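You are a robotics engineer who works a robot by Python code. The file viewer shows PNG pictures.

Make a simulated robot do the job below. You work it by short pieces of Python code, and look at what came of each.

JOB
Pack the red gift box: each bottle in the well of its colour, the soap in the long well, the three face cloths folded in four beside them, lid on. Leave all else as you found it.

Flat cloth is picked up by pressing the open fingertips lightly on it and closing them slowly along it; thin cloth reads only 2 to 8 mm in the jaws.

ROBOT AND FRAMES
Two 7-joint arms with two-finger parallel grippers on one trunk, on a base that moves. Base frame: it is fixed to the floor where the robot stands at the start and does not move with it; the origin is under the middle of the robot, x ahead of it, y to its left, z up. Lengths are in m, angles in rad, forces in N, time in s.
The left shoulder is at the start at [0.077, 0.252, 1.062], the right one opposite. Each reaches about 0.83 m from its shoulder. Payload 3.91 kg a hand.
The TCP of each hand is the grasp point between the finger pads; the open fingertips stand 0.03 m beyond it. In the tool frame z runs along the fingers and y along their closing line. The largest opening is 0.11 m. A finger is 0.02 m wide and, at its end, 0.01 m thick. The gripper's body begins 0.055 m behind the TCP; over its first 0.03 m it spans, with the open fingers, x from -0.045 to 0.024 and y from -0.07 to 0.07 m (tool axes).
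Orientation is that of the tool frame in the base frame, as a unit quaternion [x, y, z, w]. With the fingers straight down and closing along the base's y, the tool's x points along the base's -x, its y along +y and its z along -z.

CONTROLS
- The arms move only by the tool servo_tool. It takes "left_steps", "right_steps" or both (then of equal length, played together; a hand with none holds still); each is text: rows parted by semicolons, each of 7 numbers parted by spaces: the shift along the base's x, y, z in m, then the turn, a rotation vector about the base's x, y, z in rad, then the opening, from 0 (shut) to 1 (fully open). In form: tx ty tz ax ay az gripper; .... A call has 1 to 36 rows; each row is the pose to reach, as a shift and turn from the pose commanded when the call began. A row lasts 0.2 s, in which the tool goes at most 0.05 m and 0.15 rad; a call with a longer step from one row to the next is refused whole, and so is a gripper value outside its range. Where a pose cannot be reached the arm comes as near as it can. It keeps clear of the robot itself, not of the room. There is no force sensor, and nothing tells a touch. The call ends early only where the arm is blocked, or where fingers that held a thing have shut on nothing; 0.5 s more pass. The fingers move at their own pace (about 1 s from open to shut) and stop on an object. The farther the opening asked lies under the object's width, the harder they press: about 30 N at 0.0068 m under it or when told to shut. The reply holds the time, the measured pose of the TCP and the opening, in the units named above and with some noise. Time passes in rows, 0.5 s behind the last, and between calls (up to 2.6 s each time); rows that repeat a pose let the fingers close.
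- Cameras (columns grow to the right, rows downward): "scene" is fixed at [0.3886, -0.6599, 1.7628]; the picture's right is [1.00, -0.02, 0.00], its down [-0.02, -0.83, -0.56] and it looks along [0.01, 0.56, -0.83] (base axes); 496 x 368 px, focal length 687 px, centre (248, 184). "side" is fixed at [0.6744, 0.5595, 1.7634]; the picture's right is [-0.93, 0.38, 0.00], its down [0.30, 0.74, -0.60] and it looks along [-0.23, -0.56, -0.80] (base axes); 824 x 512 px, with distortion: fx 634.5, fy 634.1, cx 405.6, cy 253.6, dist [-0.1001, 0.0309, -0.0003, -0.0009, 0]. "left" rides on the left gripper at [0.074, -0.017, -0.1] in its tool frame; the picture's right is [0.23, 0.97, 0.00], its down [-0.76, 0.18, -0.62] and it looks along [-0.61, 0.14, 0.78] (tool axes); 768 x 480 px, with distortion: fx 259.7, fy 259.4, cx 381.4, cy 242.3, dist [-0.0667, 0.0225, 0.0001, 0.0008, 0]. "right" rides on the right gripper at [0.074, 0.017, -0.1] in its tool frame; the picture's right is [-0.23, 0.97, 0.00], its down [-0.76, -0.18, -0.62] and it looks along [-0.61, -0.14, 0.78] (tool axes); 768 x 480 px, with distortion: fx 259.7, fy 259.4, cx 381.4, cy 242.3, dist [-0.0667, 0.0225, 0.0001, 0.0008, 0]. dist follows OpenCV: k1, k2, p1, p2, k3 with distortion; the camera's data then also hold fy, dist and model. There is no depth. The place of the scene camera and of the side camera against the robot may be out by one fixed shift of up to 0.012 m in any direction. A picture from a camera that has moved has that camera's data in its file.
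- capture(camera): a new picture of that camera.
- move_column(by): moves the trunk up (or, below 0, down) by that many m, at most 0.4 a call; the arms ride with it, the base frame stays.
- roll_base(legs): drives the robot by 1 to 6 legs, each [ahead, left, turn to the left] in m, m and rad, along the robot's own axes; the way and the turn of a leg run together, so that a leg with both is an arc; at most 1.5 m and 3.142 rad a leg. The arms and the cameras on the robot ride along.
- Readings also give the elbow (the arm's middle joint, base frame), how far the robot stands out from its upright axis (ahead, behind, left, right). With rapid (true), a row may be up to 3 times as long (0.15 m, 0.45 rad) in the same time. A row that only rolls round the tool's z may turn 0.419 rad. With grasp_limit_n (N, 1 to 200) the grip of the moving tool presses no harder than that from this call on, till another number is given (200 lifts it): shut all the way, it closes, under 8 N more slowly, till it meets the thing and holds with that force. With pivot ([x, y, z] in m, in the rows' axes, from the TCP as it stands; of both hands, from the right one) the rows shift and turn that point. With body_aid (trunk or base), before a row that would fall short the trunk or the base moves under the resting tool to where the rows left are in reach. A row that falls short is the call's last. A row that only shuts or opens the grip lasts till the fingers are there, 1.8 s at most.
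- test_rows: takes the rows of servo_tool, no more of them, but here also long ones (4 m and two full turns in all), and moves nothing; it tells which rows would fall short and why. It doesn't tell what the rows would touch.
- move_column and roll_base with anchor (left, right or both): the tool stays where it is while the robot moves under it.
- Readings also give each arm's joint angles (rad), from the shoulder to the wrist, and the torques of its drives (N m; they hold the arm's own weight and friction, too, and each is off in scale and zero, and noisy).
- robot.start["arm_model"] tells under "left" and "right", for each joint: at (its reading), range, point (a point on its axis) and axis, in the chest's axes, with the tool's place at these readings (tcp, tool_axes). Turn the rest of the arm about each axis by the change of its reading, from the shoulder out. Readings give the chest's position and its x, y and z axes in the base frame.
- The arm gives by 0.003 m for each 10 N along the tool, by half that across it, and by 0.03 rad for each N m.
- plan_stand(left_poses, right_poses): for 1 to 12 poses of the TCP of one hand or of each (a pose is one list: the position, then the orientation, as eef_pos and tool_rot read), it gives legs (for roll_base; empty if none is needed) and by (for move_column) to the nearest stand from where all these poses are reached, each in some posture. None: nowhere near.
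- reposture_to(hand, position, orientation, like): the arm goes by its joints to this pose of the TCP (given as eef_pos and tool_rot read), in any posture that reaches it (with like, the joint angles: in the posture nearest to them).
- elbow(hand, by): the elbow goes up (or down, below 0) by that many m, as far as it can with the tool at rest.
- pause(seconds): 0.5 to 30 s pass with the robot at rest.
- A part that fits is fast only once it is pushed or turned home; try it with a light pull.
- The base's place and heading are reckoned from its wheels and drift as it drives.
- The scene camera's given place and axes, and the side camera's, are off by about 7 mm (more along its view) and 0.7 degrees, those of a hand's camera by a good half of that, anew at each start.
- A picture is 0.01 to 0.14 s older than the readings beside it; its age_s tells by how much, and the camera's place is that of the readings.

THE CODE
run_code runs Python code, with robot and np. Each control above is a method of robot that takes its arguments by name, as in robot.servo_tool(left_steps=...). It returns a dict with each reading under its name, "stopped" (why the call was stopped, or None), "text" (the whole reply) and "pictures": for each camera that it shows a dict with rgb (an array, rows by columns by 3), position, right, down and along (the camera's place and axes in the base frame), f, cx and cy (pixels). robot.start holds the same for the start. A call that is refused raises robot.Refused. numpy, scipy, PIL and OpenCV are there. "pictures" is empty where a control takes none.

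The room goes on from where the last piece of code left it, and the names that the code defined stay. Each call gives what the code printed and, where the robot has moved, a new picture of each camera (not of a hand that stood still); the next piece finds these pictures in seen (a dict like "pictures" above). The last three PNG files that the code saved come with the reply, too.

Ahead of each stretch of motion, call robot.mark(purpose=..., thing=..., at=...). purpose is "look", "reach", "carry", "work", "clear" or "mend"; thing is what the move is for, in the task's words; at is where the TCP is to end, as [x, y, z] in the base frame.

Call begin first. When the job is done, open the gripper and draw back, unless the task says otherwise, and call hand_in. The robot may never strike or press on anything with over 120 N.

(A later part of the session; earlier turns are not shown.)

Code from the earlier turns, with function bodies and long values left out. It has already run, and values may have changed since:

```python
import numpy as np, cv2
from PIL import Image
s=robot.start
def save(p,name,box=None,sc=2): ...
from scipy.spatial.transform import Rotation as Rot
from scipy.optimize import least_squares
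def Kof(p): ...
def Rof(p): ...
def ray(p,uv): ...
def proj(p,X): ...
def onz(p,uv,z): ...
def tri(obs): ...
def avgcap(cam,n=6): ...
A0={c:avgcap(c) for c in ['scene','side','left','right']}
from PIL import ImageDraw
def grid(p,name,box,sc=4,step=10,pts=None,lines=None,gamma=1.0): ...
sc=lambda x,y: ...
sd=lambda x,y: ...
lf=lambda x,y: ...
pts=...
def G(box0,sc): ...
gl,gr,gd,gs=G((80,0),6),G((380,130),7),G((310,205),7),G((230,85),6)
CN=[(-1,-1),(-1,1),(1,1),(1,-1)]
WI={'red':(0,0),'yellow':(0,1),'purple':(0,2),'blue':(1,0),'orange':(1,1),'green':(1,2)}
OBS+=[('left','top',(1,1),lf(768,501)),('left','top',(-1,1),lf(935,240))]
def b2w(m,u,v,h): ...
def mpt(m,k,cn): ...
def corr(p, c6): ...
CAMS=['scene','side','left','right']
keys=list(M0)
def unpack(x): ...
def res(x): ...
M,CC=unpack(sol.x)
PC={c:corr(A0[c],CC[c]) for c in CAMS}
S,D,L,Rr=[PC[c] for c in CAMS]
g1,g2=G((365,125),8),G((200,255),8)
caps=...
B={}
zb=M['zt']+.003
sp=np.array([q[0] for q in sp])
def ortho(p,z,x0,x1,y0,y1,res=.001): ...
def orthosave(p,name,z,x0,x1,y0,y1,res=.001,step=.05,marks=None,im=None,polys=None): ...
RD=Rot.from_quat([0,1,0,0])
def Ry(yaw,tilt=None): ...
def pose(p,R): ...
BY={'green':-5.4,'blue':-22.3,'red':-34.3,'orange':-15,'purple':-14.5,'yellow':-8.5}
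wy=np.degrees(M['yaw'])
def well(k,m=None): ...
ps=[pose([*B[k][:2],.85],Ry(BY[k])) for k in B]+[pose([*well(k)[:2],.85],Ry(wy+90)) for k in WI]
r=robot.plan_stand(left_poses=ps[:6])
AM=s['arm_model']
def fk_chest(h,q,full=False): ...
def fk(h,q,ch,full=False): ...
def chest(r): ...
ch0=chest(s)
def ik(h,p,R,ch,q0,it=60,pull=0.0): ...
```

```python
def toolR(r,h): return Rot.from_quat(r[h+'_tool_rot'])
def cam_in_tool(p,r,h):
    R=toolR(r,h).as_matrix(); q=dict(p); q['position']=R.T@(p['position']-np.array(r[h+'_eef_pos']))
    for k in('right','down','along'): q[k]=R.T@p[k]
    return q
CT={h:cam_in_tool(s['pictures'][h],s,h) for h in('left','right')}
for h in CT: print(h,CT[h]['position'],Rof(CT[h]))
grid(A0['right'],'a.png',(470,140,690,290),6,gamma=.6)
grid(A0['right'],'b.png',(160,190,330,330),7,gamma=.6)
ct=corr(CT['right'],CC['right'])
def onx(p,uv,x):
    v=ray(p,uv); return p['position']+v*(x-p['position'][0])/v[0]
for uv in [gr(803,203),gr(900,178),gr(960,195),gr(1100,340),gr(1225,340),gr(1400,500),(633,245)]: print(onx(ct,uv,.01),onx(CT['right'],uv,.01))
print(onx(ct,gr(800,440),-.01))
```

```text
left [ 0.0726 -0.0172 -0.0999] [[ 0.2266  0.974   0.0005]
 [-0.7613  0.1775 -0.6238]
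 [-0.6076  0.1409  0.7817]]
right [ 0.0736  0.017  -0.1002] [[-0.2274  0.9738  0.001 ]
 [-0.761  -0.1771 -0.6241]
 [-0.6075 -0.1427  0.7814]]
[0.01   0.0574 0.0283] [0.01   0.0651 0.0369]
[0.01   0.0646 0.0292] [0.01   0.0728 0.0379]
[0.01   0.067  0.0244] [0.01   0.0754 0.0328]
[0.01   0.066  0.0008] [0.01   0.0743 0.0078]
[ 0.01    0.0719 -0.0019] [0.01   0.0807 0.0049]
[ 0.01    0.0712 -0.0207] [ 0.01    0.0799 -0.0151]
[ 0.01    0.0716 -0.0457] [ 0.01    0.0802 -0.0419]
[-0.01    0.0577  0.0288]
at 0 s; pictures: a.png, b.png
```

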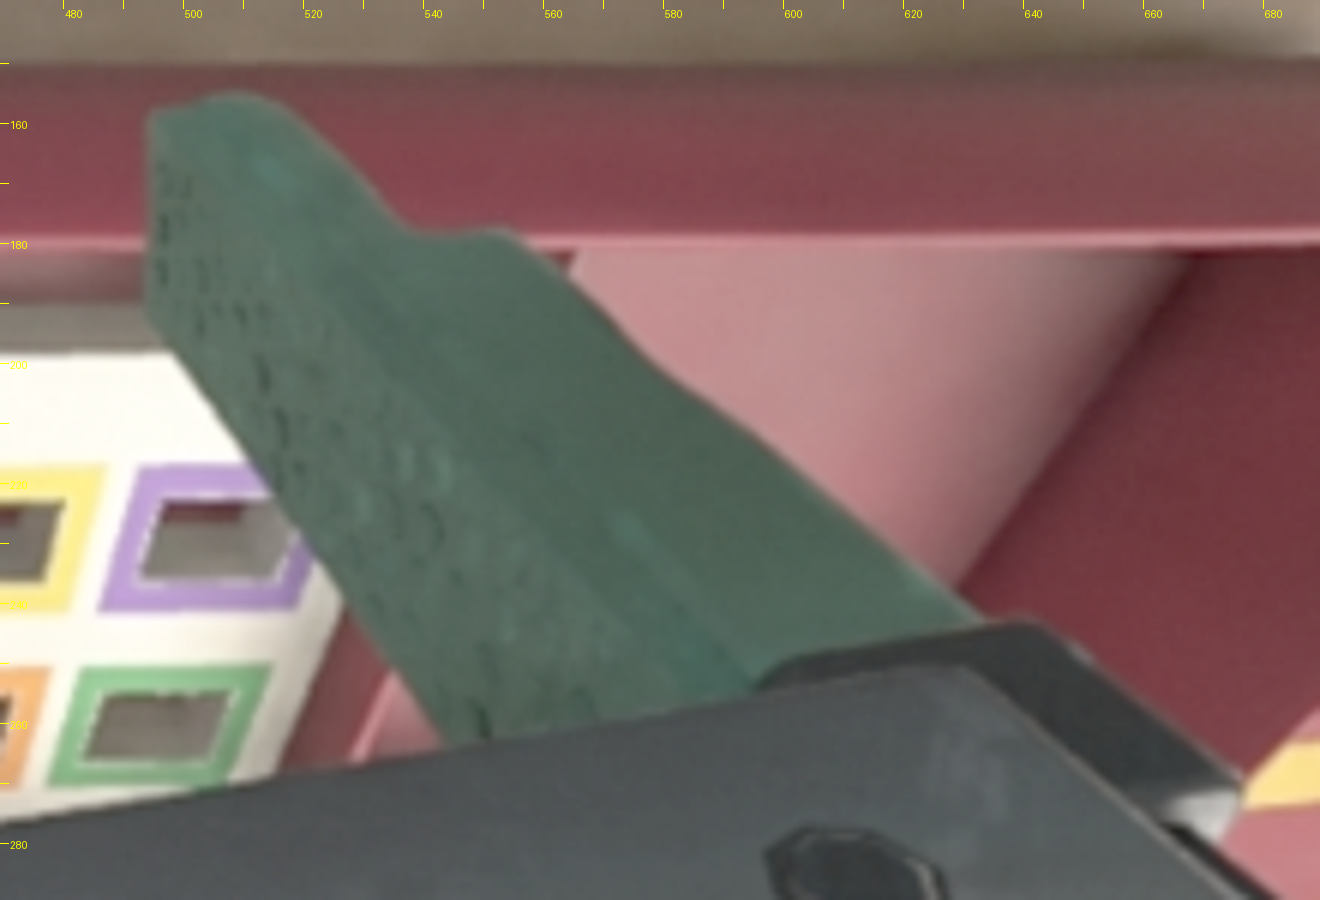

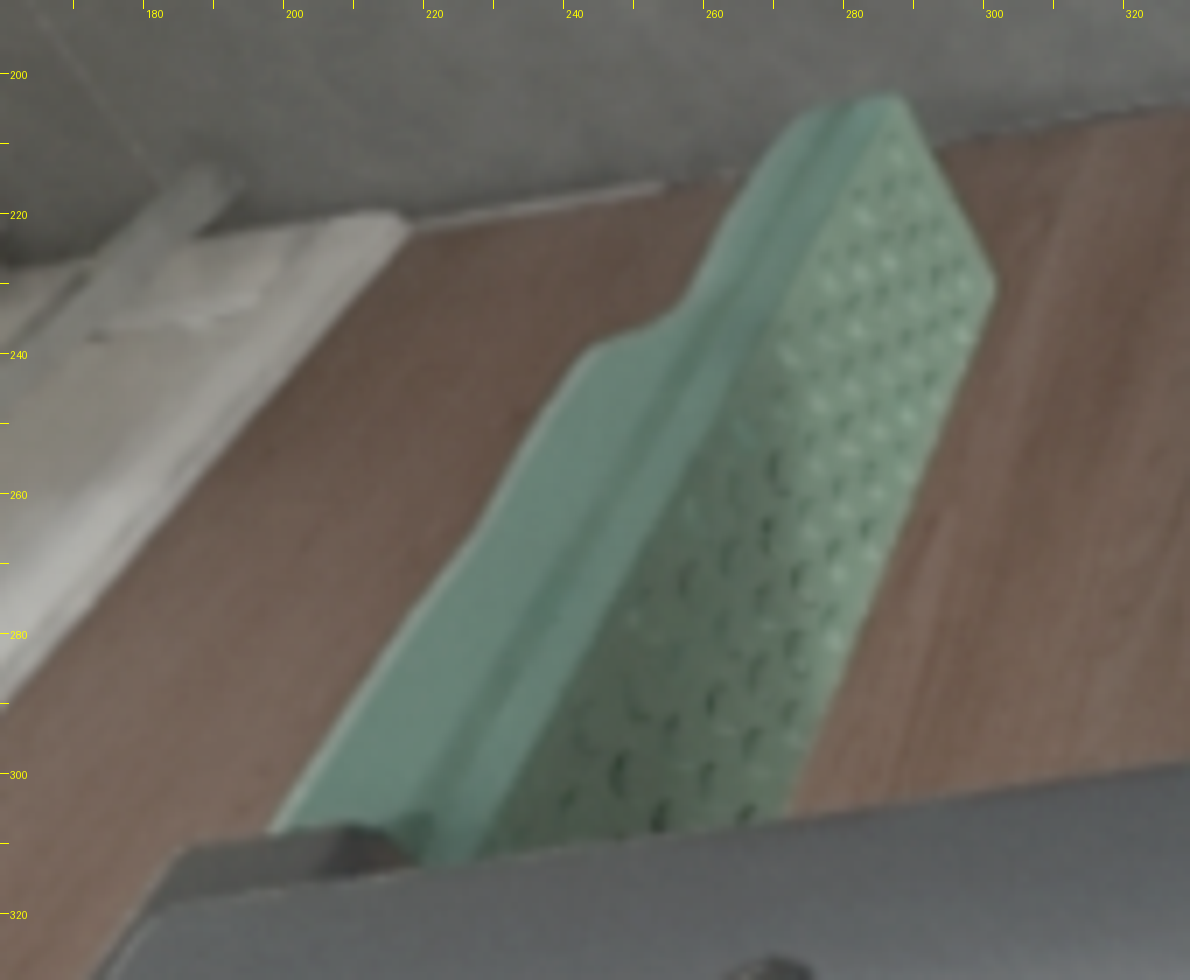

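```python
from scipy.spatial.transform import Slerp
CMD={}; LAST=[s]; LOG=[]
def sync(r,hs=('left','right')):
    for h in hs:
        g=CMD[h][2] if h in CMD else 1.0
        CMD[h]=[np.array(r[h+'_eef_pos'],float),toolR(r,h),g]
sync(s)
def W(p=None,R=None,g=None,v=.2,w=.65,t=0): 
    # waypoint: g is the opening in m; v m/s, w rad/s, t least time
    return dict(p=p,R=R,g=g,v=v,w=w,t=t)
def timeline(h,wps,start=None):
    p,R,g=start or CMD[h]; T=[0];Ps=[p];Rs=[R];Gs=[g]
    for w in wps:
        p2=p if w['p'] is None else np.array(w['p'],float); R2=R if w['R'] is None else w['R']; g2=g if w['g'] is None else w['g']/.11
        dt=max(np.linalg.norm(p2-p)/w['v'],(R2*R.inv()).magnitude()/w['w'],w['t'],1e-3)
        T.append(T[-1]+dt);Ps.append(p2);Rs.append(R2);Gs.append(g2);p,R,g=p2,R2,g2
    return np.array(T),np.array(Ps),Rot.concatenate(Rs),np.array(Gs)
def sample(tl,n,win,stretch=1.):
    T,Ps,Rs,Gs=tl; T=T*stretch; sl=Slerp(T,Rs); out=[]
    for i in range(1,n+1):
        ts=np.clip(i*.2-np.linspace(0,win,9),0,T[-1])
        out.append((np.array([np.interp(ts,T,Ps[:,j]).mean() for j in range(3)]),sl(ts).mean(),float(np.interp(ts,T,Gs).mean())))
    return out
def mkrows(h,sm,base=None):
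    p0,R0,_=base or CMD[h]
    return '; '.join(' '.join('%.5f'%v for v in np.r_[p-p0,(R*R0.inv()).as_rotvec(),np.clip(g,0,1)]) for p,R,g in sm)
def build(left=None,right=None,win=.3):
    tl={h:timeline(h,w) for h,w in(('left',left),('right',right)) if w}
    Tm=max(t[0][-1] for t in tl.values()); n=int(np.ceil((Tm+win)/.2-1e-6))
    st=(n*.2-win)/Tm
    return {h:sample(t,n,win,st) for h,t in tl.items()}
def brief(r):
    o='t=%.1f stopped=%s'%(r['time_s'],r['stopped'])
    for h in('left','right'):
        R=toolR(r,h); z=R.apply([0,0,1]); y=R.apply([0,1,0])
        o+='\n %s p=%s yaw=%.1f z=%s gap=%.4f q=%s'%(h,np.array(r[h+'_eef_pos']),np.degrees(np.arctan2(-y[0],y[1])),z.round(3),r[h+'_finger_gap'],np.round(r[h+'_joint angles'],2))
        o+=' err=%s'%((np.array(r[h+'_eef_pos'])-CMD[h][0])*1000).round(1)
    return o+'\n chest %s base %s'%(r['chest position'],r['robot x, y, heading'])
def extra(r):
    ks=set(r.keys()); return [l for l in r['text'].split('\n') if l.split(':')[0] not in ks]
def play(sm,quiet=False,**kw):
    n=len(next(iter(sm.values())))
    for i in range(0,n,36):
        part={h:v[i:i+36] for h,v in sm.items()}
        r=robot.servo_tool(**{h+'_steps':mkrows(h,v) for h,v in part.items()},**kw)
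        for h,v in part.items(): CMD[h]=list(v[-1])
        LAST[0]=r; LOG.append(r)
        if r['stopped']:
            print('STOPPED',r['text']); sync(r,list(part)); return r
    if not quiet: print(brief(r),extra(r))
    return r
def go(left=None,right=None,win=.3,quiet=False,**kw): return play(build(left,right,win),quiet,**kw)
def test(left=None,right=None,win=.3):
    sm=build(left,right,win); n=len(next(iter(sm.values()))); k=int(np.ceil(n/36))
    sm={h:v[::-1][::k][::-1] for h,v in sm.items()}
    r=robot.test_rows(**{h+'_steps':mkrows(h,v) for h,v in sm.items()}); print(n,'rows:',r['text'])
def snap(cam,n=4):
    ims=[];P=[];Q=[];rs=[]
    for i in range(n):
        r=robot.capture(camera=cam); p=r['pictures'][cam]; ims.append(p['rgb'].astype(float)); rs.append(r)
        P.append(np.r_[p['position'],p['right'],p['down'],p['along']])
    p=dict(p); p['rgb']=np.mean(ims,0).round().astype(np.uint8); P=np.mean(P,0)
    p['position'],p['right'],p['down'],p['along']=P[:3],P[3:6],P[6:9],P[9:]
    p['cam']=cam
    if cam in('left','right'):
        rr=rs if cam+'_eef_pos' in rs[0] else [LAST[0]]
        p['tcp']=np.mean([r[cam+'_eef_pos'] for r in rr],0); p['R']=Rot.concatenate([toolR(r,cam) for r in rr]).mean(); p['gap']=np.mean([r[cam+'_finger_gap'] for r in rr])
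    return p
r=robot.capture(camera='right'); print(r.keys())
for h in('left','right'):
    p=snap(h); A0[h]['tcp'],A0[h]['R']=p['tcp'],p['R']; print(p['tcp'],p['position'])
robot.mark(purpose='reach',thing='bottles',at=[.397,-.182,.978])
r=robot.roll_base(legs=[[.08,0,0]]); LAST[0]=r; sync(r); print(r['text'])
```

```text
dict_keys(['stopped', 'text', 'taken', 'pictures'])
[0.4586 0.082  1.0221] [0.3854 0.0655 1.1217]
[ 0.3168 -0.1819  0.9784] [ 0.2426 -0.1655  1.0783]
time_s: 1.4
left_eef_pos: [0.5396, 0.081, 1.0218]
left_tool_rot: [0.001, 1.0, -0.004, 0.002]
left_finger_gap: 0.11
left_joint angles: [2.473, 0.468, -1.525, 1.812, -1.23, 1.679, -1.77]
left_joint torques: [18.36, 0.18, 6.89, -2.1, -0.32, 0.22, -0.05]
left_elbow: [0.4509, 0.3749, 1.166]
right_eef_pos: [0.3972, -0.1826, 0.9782]
right_tool_rot: [0.001, 1.0, 0.003, 0.002]
right_finger_gap: 0.11
right_joint angles: [2.051, 0.789, -1.031, 2.464, 1.915, -1.908, 1.717]
right_joint torques: [10.24, -0.07, 7.56, -2.15, 0.28, 0.35, -0.13]
right_elbow: [0.409, -0.471, 1.0561]
trunk travel left (down, up): [-0.324, 0.19]
robot x, y, heading: [0.0818, 0.0002, 0.002]
stands out: [0.5, 0.31, 0.43, 0.55]
chest position: [0.141, 0.0002, 1.0722]
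chest axes: [[0.8451, -0.0023, -0.5347], [0.0027, 1.0, 0.0], [0.5346, -0.0015, 0.8451]]
at 1 s; pictures: scene, right, left, side
```

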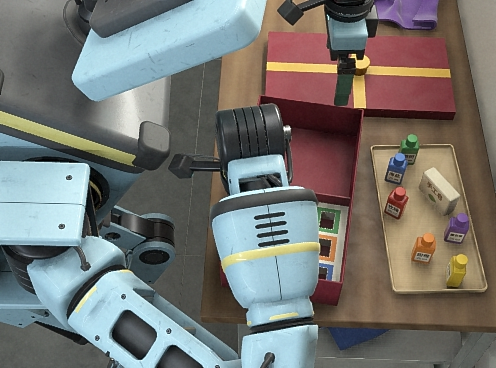

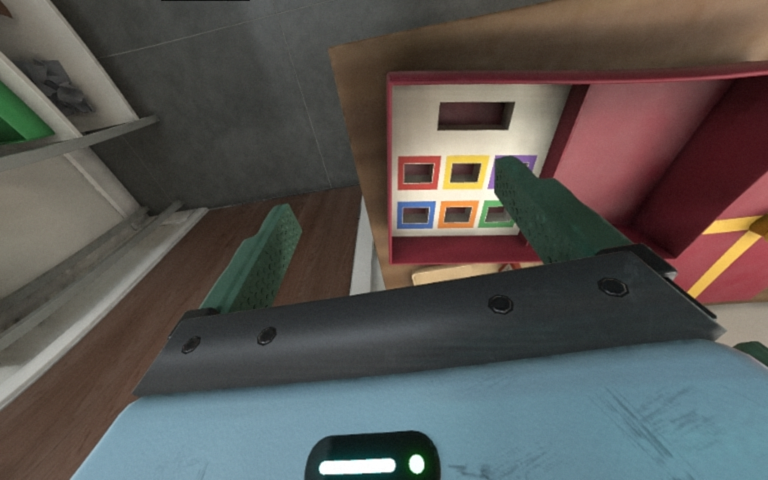

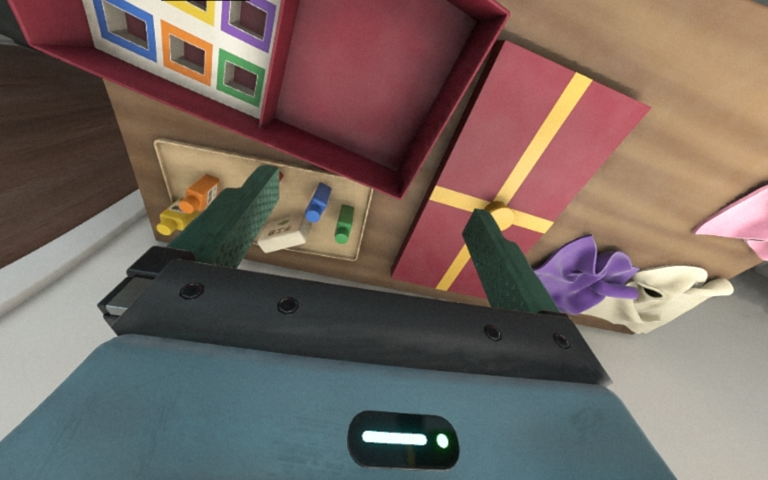

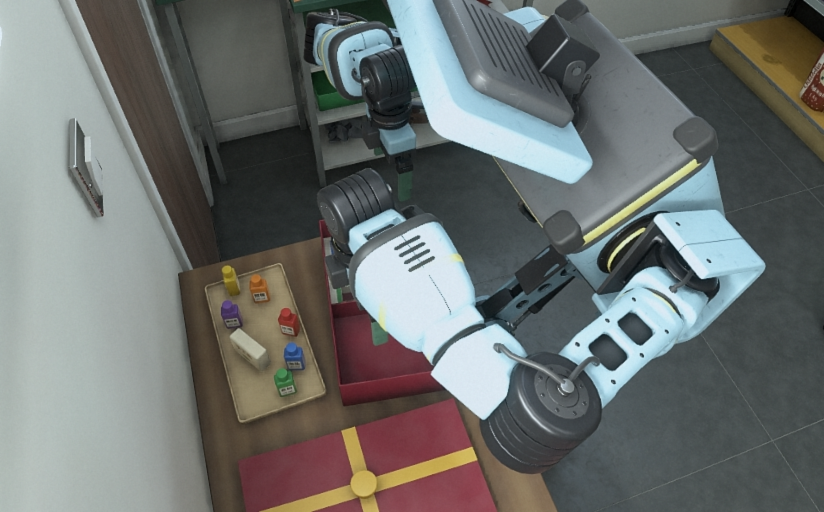

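```python
def nomCT(h):
    sg=1 if h=='right' else -1
    r=np.array([-.227*sg,.9739,0]); r/=np.linalg.norm(r); a=np.array([-.6076,-.1417*sg,.7815]); a-=r*(a@r); a/=np.linalg.norm(a)
    return np.array([.0735,.0171*sg,-.1]),np.array([r,np.cross(a,r),a])
def tool_of(p,h):
    t,C=nomCT(h); R=Rot.from_matrix(Rof(p).T@C); return np.array(p['position'])-R.apply(t),R
def snap(cam,n=4):
    ims=[];P=[]
    for i in range(n):
        p=robot.capture(camera=cam)['pictures'][cam]; ims.append(p['rgb'].astype(float)); P.append(np.r_[p['position'],p['right'],p['down'],p['along']])
    p=dict(p); p['rgb']=np.mean(ims,0).round().astype(np.uint8); P=np.array(P); p['jit']=P.std(0).max(); P=P.mean(0)
    Rm=Rot.from_matrix(P[3:].reshape(3,3)).as_matrix()
    p['position']=P[:3]; p['right'],p['down'],p['along']=Rm; p['cam']=cam
    if cam in('left','right'): p['tcp'],p['R']=tool_of(p,cam); p['gap']=LAST[0][cam+'_finger_gap']
    return p
for c in CAMS: A0[c]['cam']=c
from scipy.ndimage import map_coordinates, gaussian_filter1d
def samp(im,uv): return np.stack([map_coordinates(im[...,c].astype(float),[uv[...,1],uv[...,0]],order=1,mode='nearest') for c in range(3)],-1)
def hsv(c): 
    c=np.atleast_2d(c); return cv2.cvtColor((c[None]/255).astype(np.float32),cv2.COLOR_RGB2HSV)[0]
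HUE={'red':2,'yellow':51,'purple':273,'blue':220,'orange':26,'green':125}
def hueok(c,k,tol=16):
    H=hsv(c); return (np.abs((H[:,0]-HUE[k]+180)%360-180)<tol)&(H[:,1]>.25)
def edge_pts(p,A,Bp,ts,rng,test,side=2.0):
    X=A+np.outer(ts,Bp-A); Y=(X-p['position'])@Rof(p).T
    if (Y[:,2]<.02).any() or (np.hypot(Y[:,0],Y[:,1])/Y[:,2]>2.2).any(): return []
    uv=proj(p,X); tg=proj(p,X+(Bp-A)*.01)-uv; tg/=np.linalg.norm(tg,axis=1)[:,None]; nn=np.c_[-tg[:,1],tg[:,0]]
    ss=np.arange(-rng-side,rng+side+.01,.25); k=int(side/.25); H,Wd=p['rgb'].shape[:2]; out=[]
    prof=np.mean([samp(p['rgb'],uv[:,None]+nn[:,None]*ss[None,:,None]+tg[:,None]*d) for d in(-1,0,1)],0)
    for i in range(len(ts)):
        if not(4<uv[i,0]<Wd-5 and 4<uv[i,1]<H-5): continue
        g=np.linalg.norm(gaussian_filter1d(prof[i],2,axis=0,order=1),axis=1)
        ok=test(prof[i][:-2*k],prof[i][2*k:]); gg=g[k:-k]*ok
        j=int(gg.argmax())+k
        if gg.max()<=1.0 or g[j]<g[j-1] or g[j]<g[j+1]: continue
        d=.5*(g[j-1]-g[j+1])/(g[j-1]-2*g[j]+g[j+1]-1e-9)
        out.append((ts[i],uv[i]+nn[i]*(ss[j]+d*.25),nn[i]))
    return out
def white(c): H=hsv(c); return (H[:,1]<.3)&(H[:,2]>.42)
def box_obs(p,m,rng=4):
    out=[]
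    for k in ['o_'+w for w in WI]+['soap']:
        cen=np.mean([mpt(m,k,c) for c in CN],0)
        for e in range(4):
            A,Bp=mpt(m,k,CN[e]),mpt(m,k,CN[(e+1)%4])
            a,b,c=proj(p,np.array([A,Bp,cen])); ins=((b-a)[0]*(c-a)[1]-(b-a)[1]*(c-a)[0])>0
            if k=='soap': f=lambda o,i:white(o)&(hsv(i)[:,2]<.7*hsv(o)[:,2])&~((hsv(i)[:,0]>100)&(hsv(i)[:,0]<200))
            else: f=lambda o,i:white(o)&hueok(i,k[2:])
            tst=(lambda a,b:f(a,b)) if ins else (lambda a,b:f(b,a))
            for t,uv,nn in edge_pts(p,A,Bp,np.linspace(.12,.88,6),rng,tst,side=2 if p['cam'] in('left','right') else 1.5): out.append((k,e,t,uv,nn))
    return out
def pack(ob):
    ks=sorted(set(o[0] for o in ob)); return dict(ks=ks,ki=np.array([ks.index(o[0]) for o in ob]),e=np.array([o[1] for o in ob]),t=np.array([o[2] for o in ob]),uv=np.array([o[3] for o in ob]),n=np.array([o[4] for o in ob]))
def box_res(p,m,o):
    C=np.array([[mpt(m,k,c) for c in CN] for k in o['ks']]); A=C[o['ki'],o['e']];Bp=C[o['ki'],(o['e']+1)%4]
    return ((proj(p,A+(Bp-A)*o['t'][:,None])-o['uv'])*o['n']).sum(1)
def shift(p,d6,about=None):
    R=Rot.from_rotvec(d6[3:6]); q=dict(p); c=p['position'] if about is None else about
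    q['position']=c+R.apply(p['position']-c)+d6[:3]
    for k in('right','down','along'): q[k]=R.apply(p[k])
    return q
def reg_box(p,m,rngs=(8,4,2.5),prior=(.005,.01)):
    q=p
    for rng in rngs:
        ob=box_obs(q,m,rng)
        if len(ob)<10: return q,None,np.zeros(6)
        o=pack(ob)
        so=least_squares(lambda d:np.r_[box_res(shift(p,d),m,o)/.3,d[:3]/prior[0],d[3:]/prior[1]],np.zeros(6),loss='cauchy',f_scale=2 if rng<5 else 6,x_scale=.01)
        q=shift(p,so.x)
    o['rms']=np.median(np.abs(box_res(q,m,o)))*1.48
    return q,o,so.x
A1={h:snap(h) for h in('left','right')}
VIEWS=[]
for st,A in enumerate((A0,A1)):
    for c in A:
        q,o,d=reg_box(corr(A[c],CC[c]),M); print(st,c,len(o['t']),round(o['rms'],2),d,A[c].get('jit'))
        VIEWS.append(dict(p=A[c],o=o,st=st))
print(A1['right']['tcp'],A1['left']['tcp'])
q,o,d=reg_box(corr(A1['right'],CC['right']),M); grid(q,'a.png',(380,70,590,250),6,pts=o['uv'])
```

```text
0 scene 146 0.16 [-0.0001  0.0041  0.0008 -0.0034 -0.0001 -0.0003] None
0 side 135 0.1 [-0.0017 -0.0044 -0.0007  0.0026 -0.0008  0.0006] None
0 left 158 0.13 [ 0.0005  0.0006 -0.0009 -0.0026  0.0016 -0.    ] None
0 right 145 0.14 [ 0.0003  0.0006  0.0002 -0.002   0.0008  0.0002] None
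1 left 89 0.23 [ 0.0005 -0.      0.0001  0.0002  0.0028  0.0022] 0.0
1 right 146 0.15 [ 0.0005  0.0003 -0.0004 -0.001  -0.0004  0.0002] 0.0
[ 0.3969 -0.1826  0.9783] [0.5406 0.0808 1.0217]
at 1 s; pictures: a.png
```

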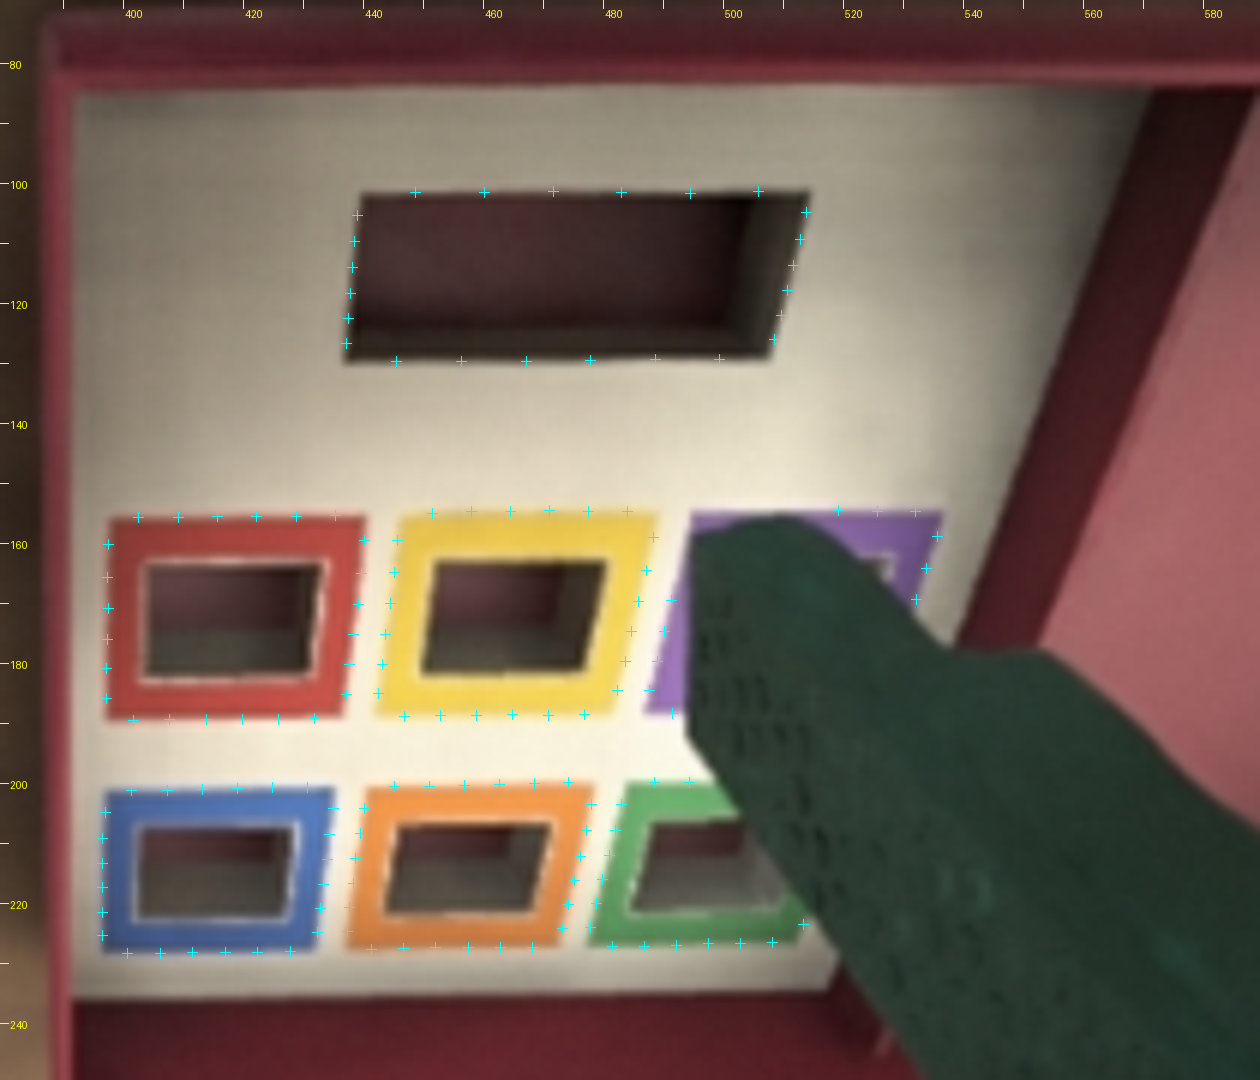

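```python
pk=B['purple']
wr=[W([.56,-.14,.975],Ry(-9),.06),W([pk[0],pk[1],.935],Ry(BY['purple']),.036),W([pk[0],pk[1],.905],v=.12)]
wl=[W([.53,.25,1.04]),W([.52,.48,1.05],Ry(15))]
test(wl,wr)
```

```text
12 rows: every row is in reach
at 1 s; pictures: scene, side
```

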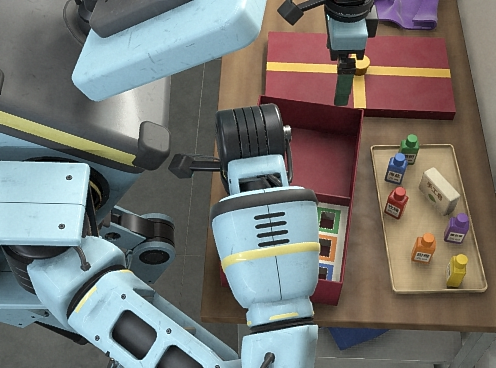

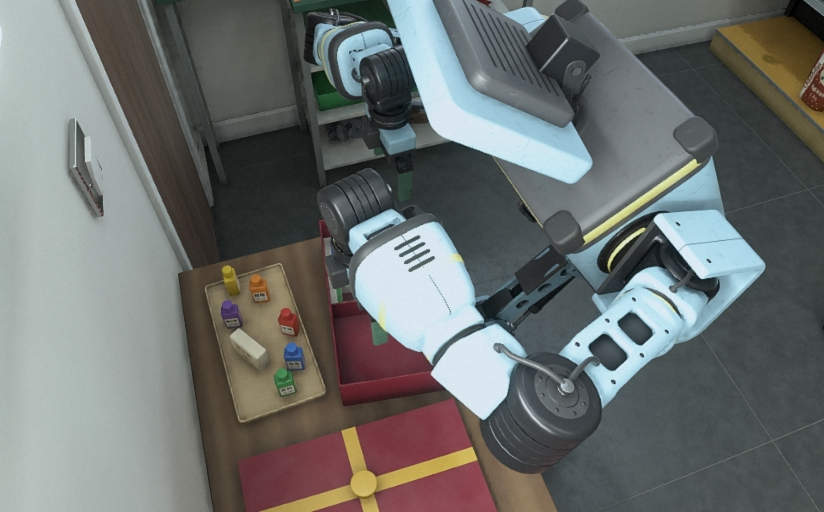

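```python
robot.mark(purpose='reach',thing='purple bottle',at=[float(pk[0]),float(pk[1]),.85])
r=go(wl,wr)
H1=snap('right'); HL1=snap('left'); S1=snap('scene'); D1=snap('side')
print(H1['tcp'])
grid(H1,'a.png',(200,0,600,300),4,step=20)
```

```text
t=4.2 stopped=None
 left p=[0.5201 0.4804 1.0509] yaw=14.8 z=[ 0.002 -0.002 -1.   ] gap=0.1100 q=[ 2.51  1.34 -1.47  1.72 -1.4   2.01 -2.45] err=[0.1 0.4 0.9]
 right p=[ 0.7331 -0.0964  0.9049] yaw=-14.5 z=[ 0.     0.002 -1.   ] gap=0.0370 q=[ 2.16  0.19 -1.5   0.95  1.54 -1.65  1.01] err=[-0.5 -0.2 -0.1]
 chest [0.1407, 0.0004, 1.0727] base [0.0822, 0.0002, 0.002] []
[ 0.733  -0.0962  0.9051]
at 4 s; pictures: scene, right, left, side, a.png
```

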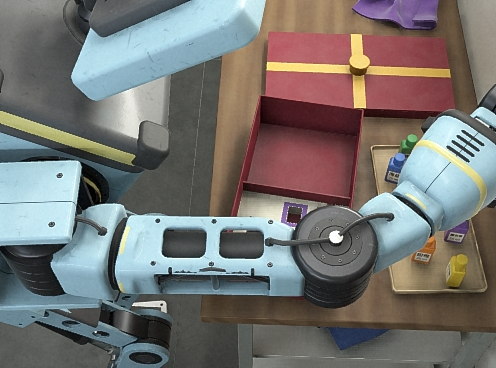

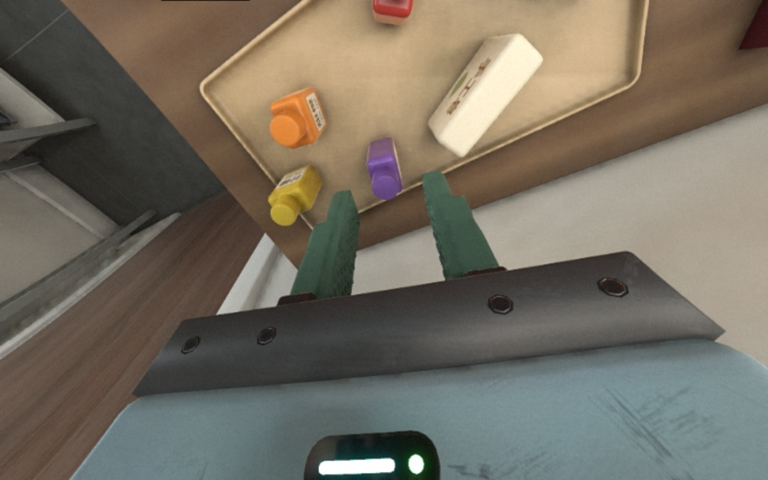

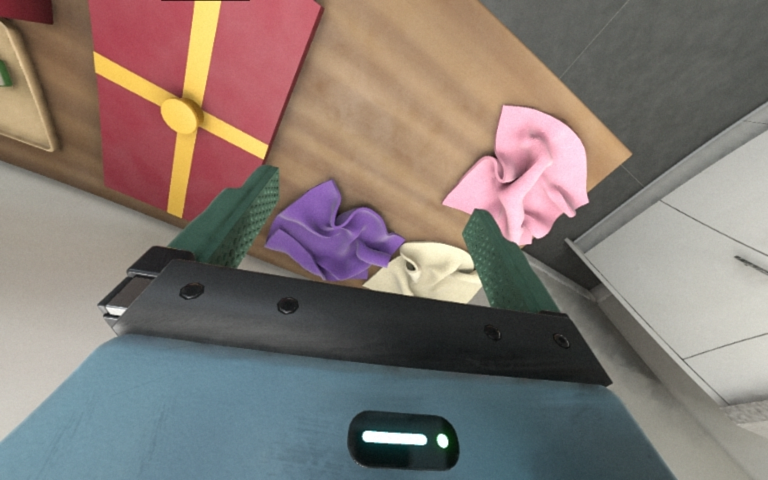

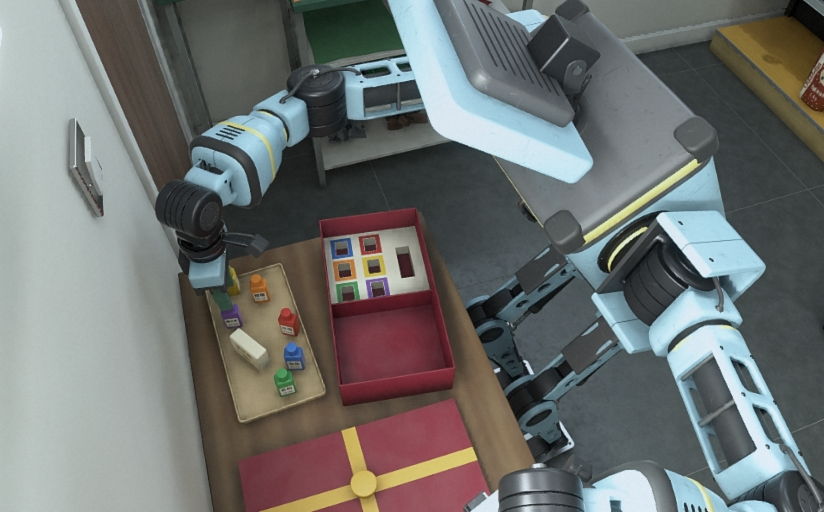

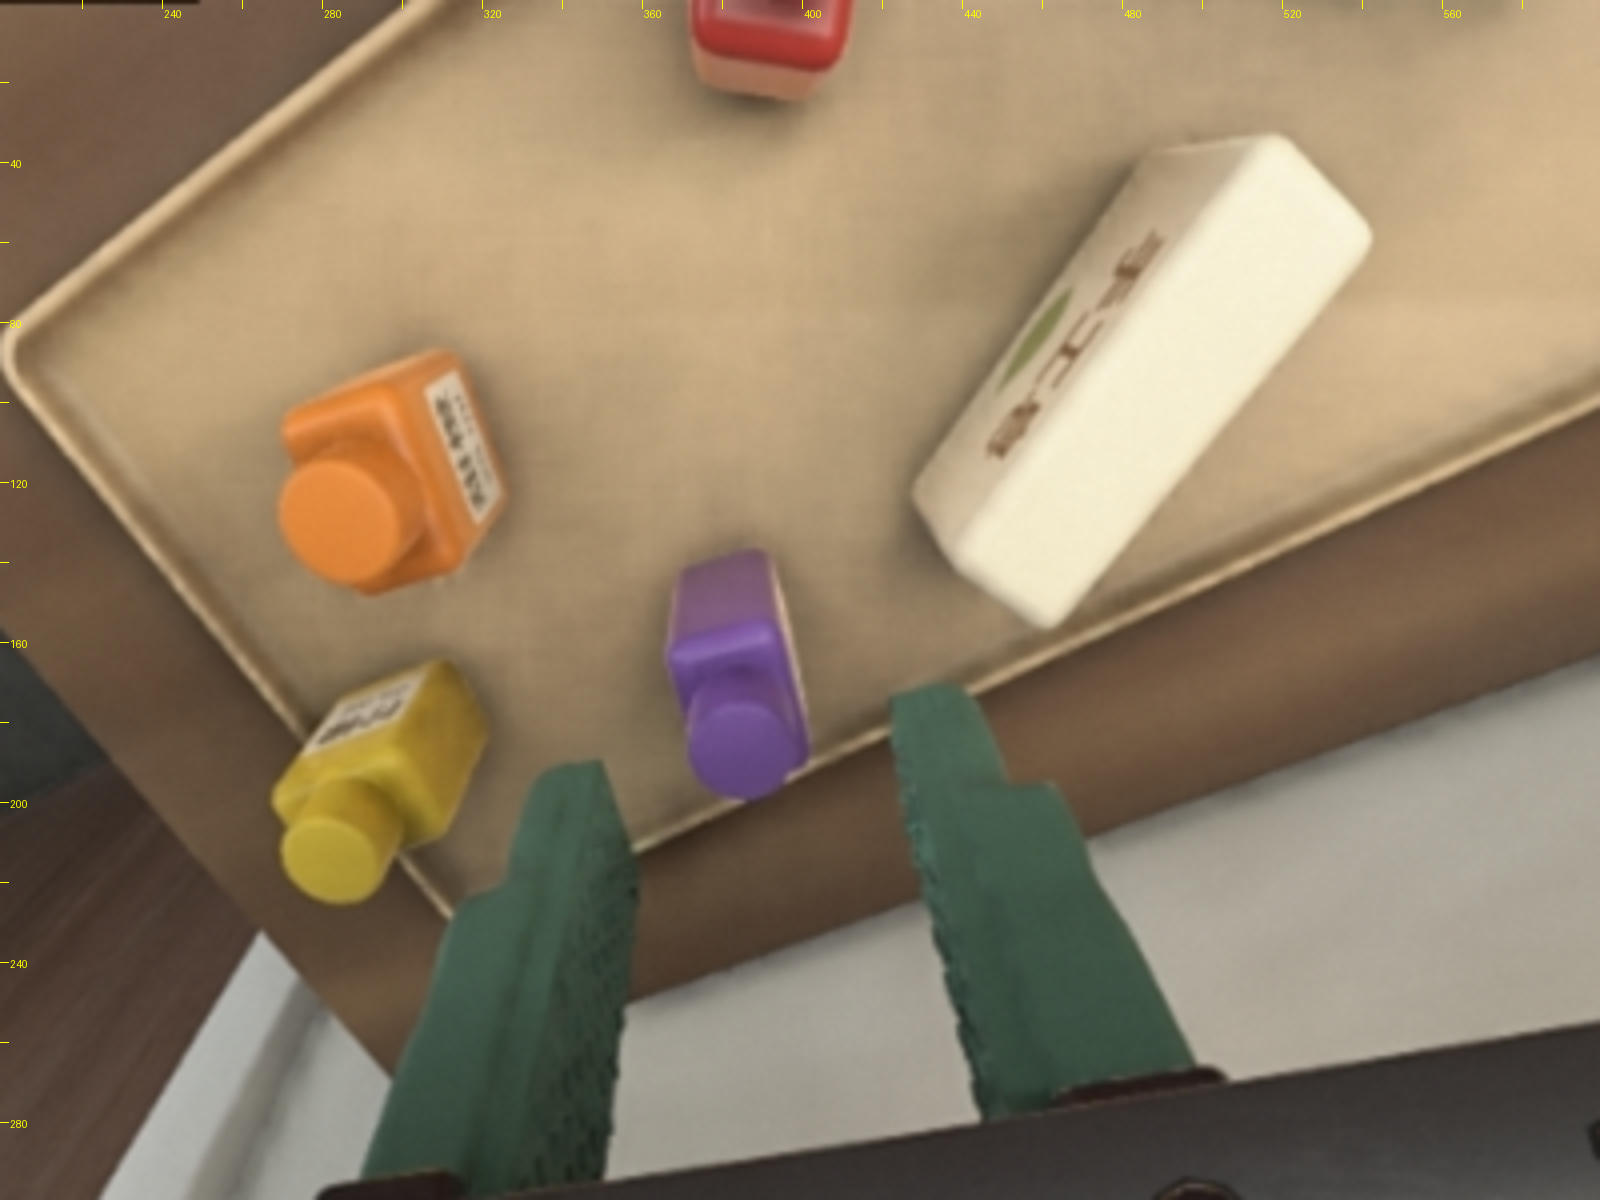

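```python
g4=G((200,0),4)
FING={'right':[((-1,1),.11,G((160,190),7)(897,93)),((-1,-1),.11,G((160,190),7)(996,283)),((1,1),.11,G((470,140),6)(148,115)),((1,-1),.11,G((470,140),6)(146,312)),
   ((-1,1),.0368,g4(600,760)),((-1,-1),.0368,g4(640,860)),((1,1),.0368,g4(889,698))],
 'left':[((-1,1),.11,lf(556,334)),((-1,-1),.11,lf(559,395)),((1,1),.11,lf(949,419)),((1,-1),.11,lf(924,468))]}
VIEWS+=[dict(p=H1,o=None,st=1),dict(p=HL1,o=None,st=1)]
vi=lambda p:[i for i,v in enumerate(VIEWS) if v['p'] is p][0]
PT={}
for k,(a,b) in caps.items(): PT['cap_'+k]=[(0,g1(*a)),(1,g2(*b))]
PT['cap_purple'].append((6,g4(739,752))); PT['cap_orange'].append((6,g4(339,522))); PT['cap_yellow'].append((6,g4(330,860)))
for i,(a,b,c) in enumerate([((470,380),(531,762),(1277,130)),((547,335),(455,834),(1377,236)),((762,568),(236,655),(1048,632)),((680,610),(310,582),(948,562))]): PT['soap%d'%i]=[(0,g1(*a)),(1,g2(*b)),(6,g4(*c))]
mpi={id(A0[c]):i for i,c in enumerate(CAMS)}
for k in ['lid_near_left','lid_near_right','lid_far_right','knob']: PT[k]=[(mpi[id(p)],uv) for p,uv in pts[k]]
PT['lid_near_left']+=[(4,(650.5,106.5)),(7,(323.5,7))]; PT['lid_near_right']+=[(4,(504.5,40.5))]; PT['lid_far_right']+=[(4,(391.5,275)),(7,(104,184))]; PT['knob']+=[(7,(179,116.5))]
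PX={k:tri([(corr(VIEWS[i]['p'],CC[VIEWS[i]['p']['cam']]),uv) for i,uv in o])[0] for k,o in PT.items()}
def toolcam(h,cc):
    t,C=nomCT(h); q=dict(A0[h]); q['position']=t; q['right'],q['down'],q['along']=C; return corr(q,cc)
VD={}; SO=np.zeros(3)
def bundle(verbose=True):
    global M,CC,PX,VD,SO
    hv=[i for i,v in enumerate(VIEWS) if v['p']['cam'] in('left','right')]; pk_=list(PT); nk=len(keys)
    def un(x):
        m=dict(zip(keys,x[:nk])); cc={c:x[nk+6*i:nk+6*i+6] for i,c in enumerate(CAMS)}; j=nk+24; so=x[j:j+3]; j+=3
        vd={i:x[j+6*n:j+6*n+6] for n,i in enumerate(hv)}; j+=6*len(hv); px={k:x[j+3*n:j+3*n+3] for n,k in enumerate(pk_)}; return m,cc,so,vd,px
    def cams(cc,so,vd):
        pp=[]
        for i,v in enumerate(VIEWS):
            q=corr(v['p'],cc[v['p']['cam']])
            if i in vd:
                q=shift(q,vd[i],v['p']['tcp'])
                if v['st']==0: q=shift(q,np.r_[so[:2],0,0,0,so[2]],np.zeros(3))
            pp.append(q)
        return pp
    def rs(x):
        m,cc,so,vd,px=un(x); pp=cams(cc,so,vd); r=[]
        for q,v in zip(pp,VIEWS):
            if v['o'] is not None: r.append(box_res(q,m,v['o'])/.6)
        for c,k,cn,uv in OBS:
            if k in('top','bot','soapb','i_yellow'): r.append((proj(pp[CAMS.index(c)],mpt(m,k,cn))-uv)/.6)
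        for k,o in PT.items():
            for i,uv in o: r.append((proj(pp[i],px[k])-uv)/(.35 if k[:3]=='cap' else .8))
        for h in FING:
            tc=toolcam(h,cc[h])
            for (sy,sx),gp,uv in FING[h]: r.append((proj(tc,np.array([.0098*sx,sy*gp/2,.0297]))-uv)/1.0)
        for c in CAMS:
            sp,sr=(.009,.009) if c in('scene','side') else (.004,.006); r+=[cc[c][:3]/sp,cc[c][3:]/sr]
        r.append(so/[.0015,.0015,.003])
        for i in vd: r+=[vd[i][:3]/.0015,vd[i][3:]/.004]
        return np.concatenate(r)
    x0=np.concatenate([[M[k] for k in keys]]+[CC[c] for c in CAMS]+[SO]+[VD.get(i,np.zeros(6)) for i in hv]+[PX[k] for k in pk_])
    so_=least_squares(rs,x0,loss='soft_l1',f_scale=2,x_scale=.01,max_nfev=25)
    M,CC,SO,VD,PX=un(so_.x); pp=cams(CC,SO,VD)
    if verbose:
        print({k:round(float(v),4) for k,v in M.items()}); print(CC,SO)
        for i in VD: print(i,VIEWS[i]['p']['cam'],VD[i])
        for k in PX: print(k,PX[k],[np.round(proj(pp[i],PX[k])-uv,1).tolist() for i,uv in PT[k]])
        for h in FING: print([np.round(proj(toolcam(h,CC[h]),np.array([.0098*sx,sy*gp/2,.0297]))-uv,1).tolist() for (sy,sx),gp,uv in FING[h]])
    return pp
for i in(2,3): VIEWS[i]['p']['tcp'],VIEWS[i]['p']['R']=tool_of(VIEWS[i]['p'],VIEWS[i]['p']['cam'])
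pp=bundle()
def HC(p): return corr(p,CC[p['cam']])
print('seen from hand',onz(HC(H1),g4(739,752),PX['cap_purple'][2]-VD[6][2]),H1['tcp'])
```

```text
{'bx': 0.4825, 'by': -0.0259, 'yaw': -0.2147, 'zt': 0.7774, 'W': 0.1848, 'Ln': 0.3427, 'H': 0.0767, 'hi': 0.0257, 'hb': 0.0034, 'u0': 0.003, 'du': 0.0552, 'v0': -0.1384, 'dv': 0.052, 'oa': 0.0199, 'ob': 0.023, 'ia': 0.0112, 'ib': 0.0159, 'su': -0.056, 'sv': -0.0864, 'sa': 0.0129, 'sb': 0.0359}
{'scene': array([ 0.0002, -0.0034, -0.0081,  0.0028, -0.0004,  0.0068]), 'side': array([-0.0009,  0.0019,  0.0009,  0.0004, -0.0017, -0.002 ]), 'left': array([ 0.0005, -0.0001,  0.0028, -0.002 ,  0.0087,  0.0092]), 'right': array([-0.0027,  0.0025,  0.0088,  0.0001, -0.0087, -0.0012])} [ 0.0001 -0.0003 -0.0012]
2 left [-0.0002  0.0008 -0.0009  0.0035  0.0011 -0.002 ]
3 right [ 0.0003 -0.0011  0.0006 -0.002   0.0007 -0.0009]
4 left [ 0.0001  0.0002 -0.0011  0.0022 -0.0019 -0.0028]
5 right [ 0.0008 -0.0022  0.001  -0.0017 -0.0003 -0.0016]
6 right [-0.0008  0.0027  0.0009  0.0017  0.0012  0.0005]
7 left [-0.0002 -0.0001 -0.0008  0.0016  0.0019 -0.0003]
cap_green [0.6868 0.0619 0.8462] [[0.1, 0.0], [0.0, -0.0]]
cap_blue [0.6593 0.0225 0.8464] [[0.0, 0.0], [0.0, -0.0]]
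cap_red [ 0.6496 -0.0463  0.8461] [[-0.2, -0.0], [-0.2, 0.0]]
cap_orange [ 0.68   -0.1339  0.846 ] [[-0.1, -0.1], [0.0, 0.3], [-0.1, 0.1]]
cap_purple [ 0.7396 -0.0998  0.8461] [[-0.1, 0.2], [0.1, -0.2], [0.1, 0.0]]
cap_yellow [ 0.724  -0.1735  0.8461] [[0.3, -0.0], [0.1, -0.1], [-0.0, -0.1]]
soap0 [0.6996 0.0015 0.8277] [[0.0, 0.3], [-0.0, -0.1], [0.1, -0.0]]
soap1 [0.7181 0.0121 0.8276] [[0.2, 0.6], [0.3, -0.1], [0.2, 0.0]]
soap2 [ 0.7519 -0.0469  0.8277] [[0.3, -0.1], [-0.2, -0.0], [-0.1, -0.2]]
soap3 [ 0.7326 -0.0579  0.829 ] [[0.4, 0.1], [-0.0, -0.1], [0.0, -0.2]]
lid_near_left [0.4558 0.3838 0.7975] [[-0.5, -0.6], [0.3, -0.6], [-0.4, 0.4], [-0.2, 0.1]]
lid_near_right [0.4401 0.1862 0.7998] [[-0.5, 0.3], [-0.0, 0.3], [0.1, -0.4]]
lid_far_right [0.7911 0.1578 0.7993] [[-0.3, 0.1], [0.3, 0.2], [-0.6, 1.1], [0.2, -0.3]]
knob [0.6244 0.2699 0.8234] [[0.2, -0.0], [0.1, -0.0], [0.0, -0.1]]
[[0.1, -0.5], [0.4, 0.3], [-0.4, -0.8], [-0.9, 1.2], [1.3, -1.4], [1.6, 3.9], [-1.6, -0.8]]
[[0.1, 0.3], [-1.0, 2.5], [1.0, -2.1], [-0.3, 0.0]]
seen from hand [ 0.7405 -0.1026  0.8451] [ 0.733  -0.0962  0.9051]
at 4 s; pictures: none, as the robot has not moved
```

```python
from scipy.spatial import ConvexHull
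_dirs=np.array([[np.cos(a)*np.cos(e),np.sin(a)*np.cos(e),np.sin(e)] for a in np.linspace(0,np.pi/2,4) for e in np.linspace(0,np.pi/2,4)])
def rbox(w,t,h,r):
    return np.concatenate([(np.array([w/2-r,t/2-r,h/2-r])+r*_dirs)*[a,b,c]+[0,0,h/2] for a in(-1,1) for b in(-1,1) for c in(-1,1)])
_an=np.linspace(0,2*np.pi,32,endpoint=False)
def cyl(r,z0,z1): return np.concatenate([np.c_[r*np.cos(_an),r*np.sin(_an),np.full(32,z)] for z in(z0,z1)])
BD=dict(w=.028,t=.018,h=.051,r=.003,cr=.0085,H=.066)
def bverts(d): return [rbox(d['w'],d['t'],d['h'],d['r']),cyl(d['cr'],d['h'],d['H'])]
def place(V,x):  # x: position of base centre, rotvec
    return Rot.from_rotvec(x[3:6]).apply(V)+x[:3]
def sil_obs(p,parts,x,test,rng=3,step=3,side=1.5):
    UV=[proj(p,place(V,x)) for V in parts]; Hs=[ConvexHull(u).vertices for u in UV]; out=[]; H,Wd=p['rgb'].shape[:2]
    ss=np.arange(-rng-side,rng+side+.01,.25); k=int(side/.25)
    for a,(u,hv) in enumerate(zip(UV,Hs)):
        acc=0
        for i,j in zip(hv,np.roll(hv,-1)):
            Ln=np.linalg.norm(u[j]-u[i]); 
            if Ln<1e-6: continue
            tg=(u[j]-u[i])/Ln; nn=np.array([tg[1],-tg[0]])
            if nn@(u[i]-u[hv].mean(0))<0: nn=-nn
            while acc<Ln:
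                t=acc/Ln; acc+=step; c=proj(p,place((parts[a][i]*(1-t)+parts[a][j]*t)[None],x))[0]
                if not(4<c[0]<Wd-5 and 4<c[1]<H-5): continue
                if any(cv2.pointPolygonTest(UV[b][Hs[b]].astype(np.float32),tuple(map(float,c)),True)>-1.5 for b in range(len(parts)) if b!=a): continue
                prof=np.mean([samp(p['rgb'],c+nn*ss[:,None]+tg*d) for d in(-.7,0,.7)],0)
                g=np.linalg.norm(gaussian_filter1d(prof,2,axis=0,order=1),axis=1); gg=g[k:-k]*test(prof[:-2*k],prof[2*k:]); m_=int(gg.argmax())+k
                if gg.max()<=1.0 or g[m_]<g[m_-1] or g[m_]<g[m_+1]: continue
                d=.5*(g[m_-1]-g[m_+1])/(g[m_-1]-2*g[m_]+g[m_+1]-1e-9)
                out.append((a,i,j,t,*(c+nn*(ss[m_]+d*.25)),*nn))
            acc-=Ln
    return np.array(out).reshape(-1,8)
def sil_res(p,parts,x,o):
    if not len(o): return np.zeros(0)
    off=np.r_[0,np.cumsum([len(v) for v in parts])]; V=np.concatenate(parts); a=off[o[:,0].astype(int)]
    X=V[a+o[:,1].astype(int)]*(1-o[:,3:4])+V[a+o[:,2].astype(int)]*o[:,3:4]
    return ((proj(p,place(X,x))-o[:,4:6])*o[:,6:8]).sum(1)
def btest(k):
    def ins(c):
        H=hsv(c); smin={'orange':.55,'yellow':.52,'red':.45}.get(k,.22)
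        return (np.abs((H[:,0]-HUE[k]+180)%360-180)<(22 if k in('purple','blue','green') else 13))&(H[:,1]>smin)|((k=='purple')&(H[:,0]>270)&(H[:,0]<330)&(H[:,1]>.2))
    return lambda i,o: ins(i)&~ins(o)
def outlines(p,parts,x):
    out=[]
    for V in parts:
        u=proj(p,place(V,x)); hv=ConvexHull(u).vertices; out.append(u[np.r_[hv,hv[0]]])
    return out
names=list(BY); zb=M['zt']+.003
BX={k:np.r_[PX['cap_'+k][:2],zb,0,0,np.radians(BY[k]+(90 if k=='yellow' else 0))] for k in names}
vs=[pp[0],pp[1],pp[6]]
dk=list(BD)
for it,rng in enumerate((3,2,1.5)):
    O={(k,i):sil_obs(p,bverts(BD),BX[k],btest(k),rng,step=2 if i<2 else 3) for k in names for i,p in enumerate(vs)}
    def un(x): return dict(zip(dk,x[:6])),{k:np.r_[x[7+3*n:9+3*n],x[6],0,0,x[9+3*n]] for n,k in enumerate(names)}
    def rs(x):
        d,bx=un(x); V=bverts(d); return np.concatenate([sil_res(vs[i],V,bx[k],o)/.3 for (k,i),o in O.items()])
    so=least_squares(rs,np.concatenate([[BD[k] for k in dk],[zb]]+[BX[k][[0,1,5]] for k in names]),loss='cauchy',f_scale=2,x_scale=.01)
    BD,BX=un(so.x); zb=so.x[6]
print(BD,zb,np.median(np.abs(so.fun))*.3)
for k in names: print(k,BX[k][:3],np.degrees(BX[k][5]).round(1),[len(O[k,i]) for i in range(3)])
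grid(pp[6],'a.png',(255,70,430,240),7,lines=sum([outlines(pp[6],bverts(BD),BX[k]) for k in('purple','orange','yellow')],[]))
```

```text
{'w': np.float64(0.027844511443253443), 't': np.float64(0.01755642527845027), 'h': np.float64(0.0477766389859454), 'r': np.float64(-0.0006560671832086831), 'cr': np.float64(0.00862528903083276), 'H': np.float64(0.06419012501329582)} 0.781423959670856 0.2943813154267144
green [0.6871 0.0619 0.7814] -4.6 [18, 24, 0]
blue [0.6595 0.0223 0.7814] -25.3 [20, 22, 0]
red [ 0.6488 -0.0455  0.7814] -34.0 [24, 18, 15]
orange [ 0.6804 -0.1342  0.7814] -10.8 [36, 32, 36]
purple [ 0.7401 -0.1001  0.7814] -11.2 [22, 23, 37]
yellow [ 0.7249 -0.1742  0.7814] 78.5 [28, 34, 43]
at 4 s; pictures: a.png
```

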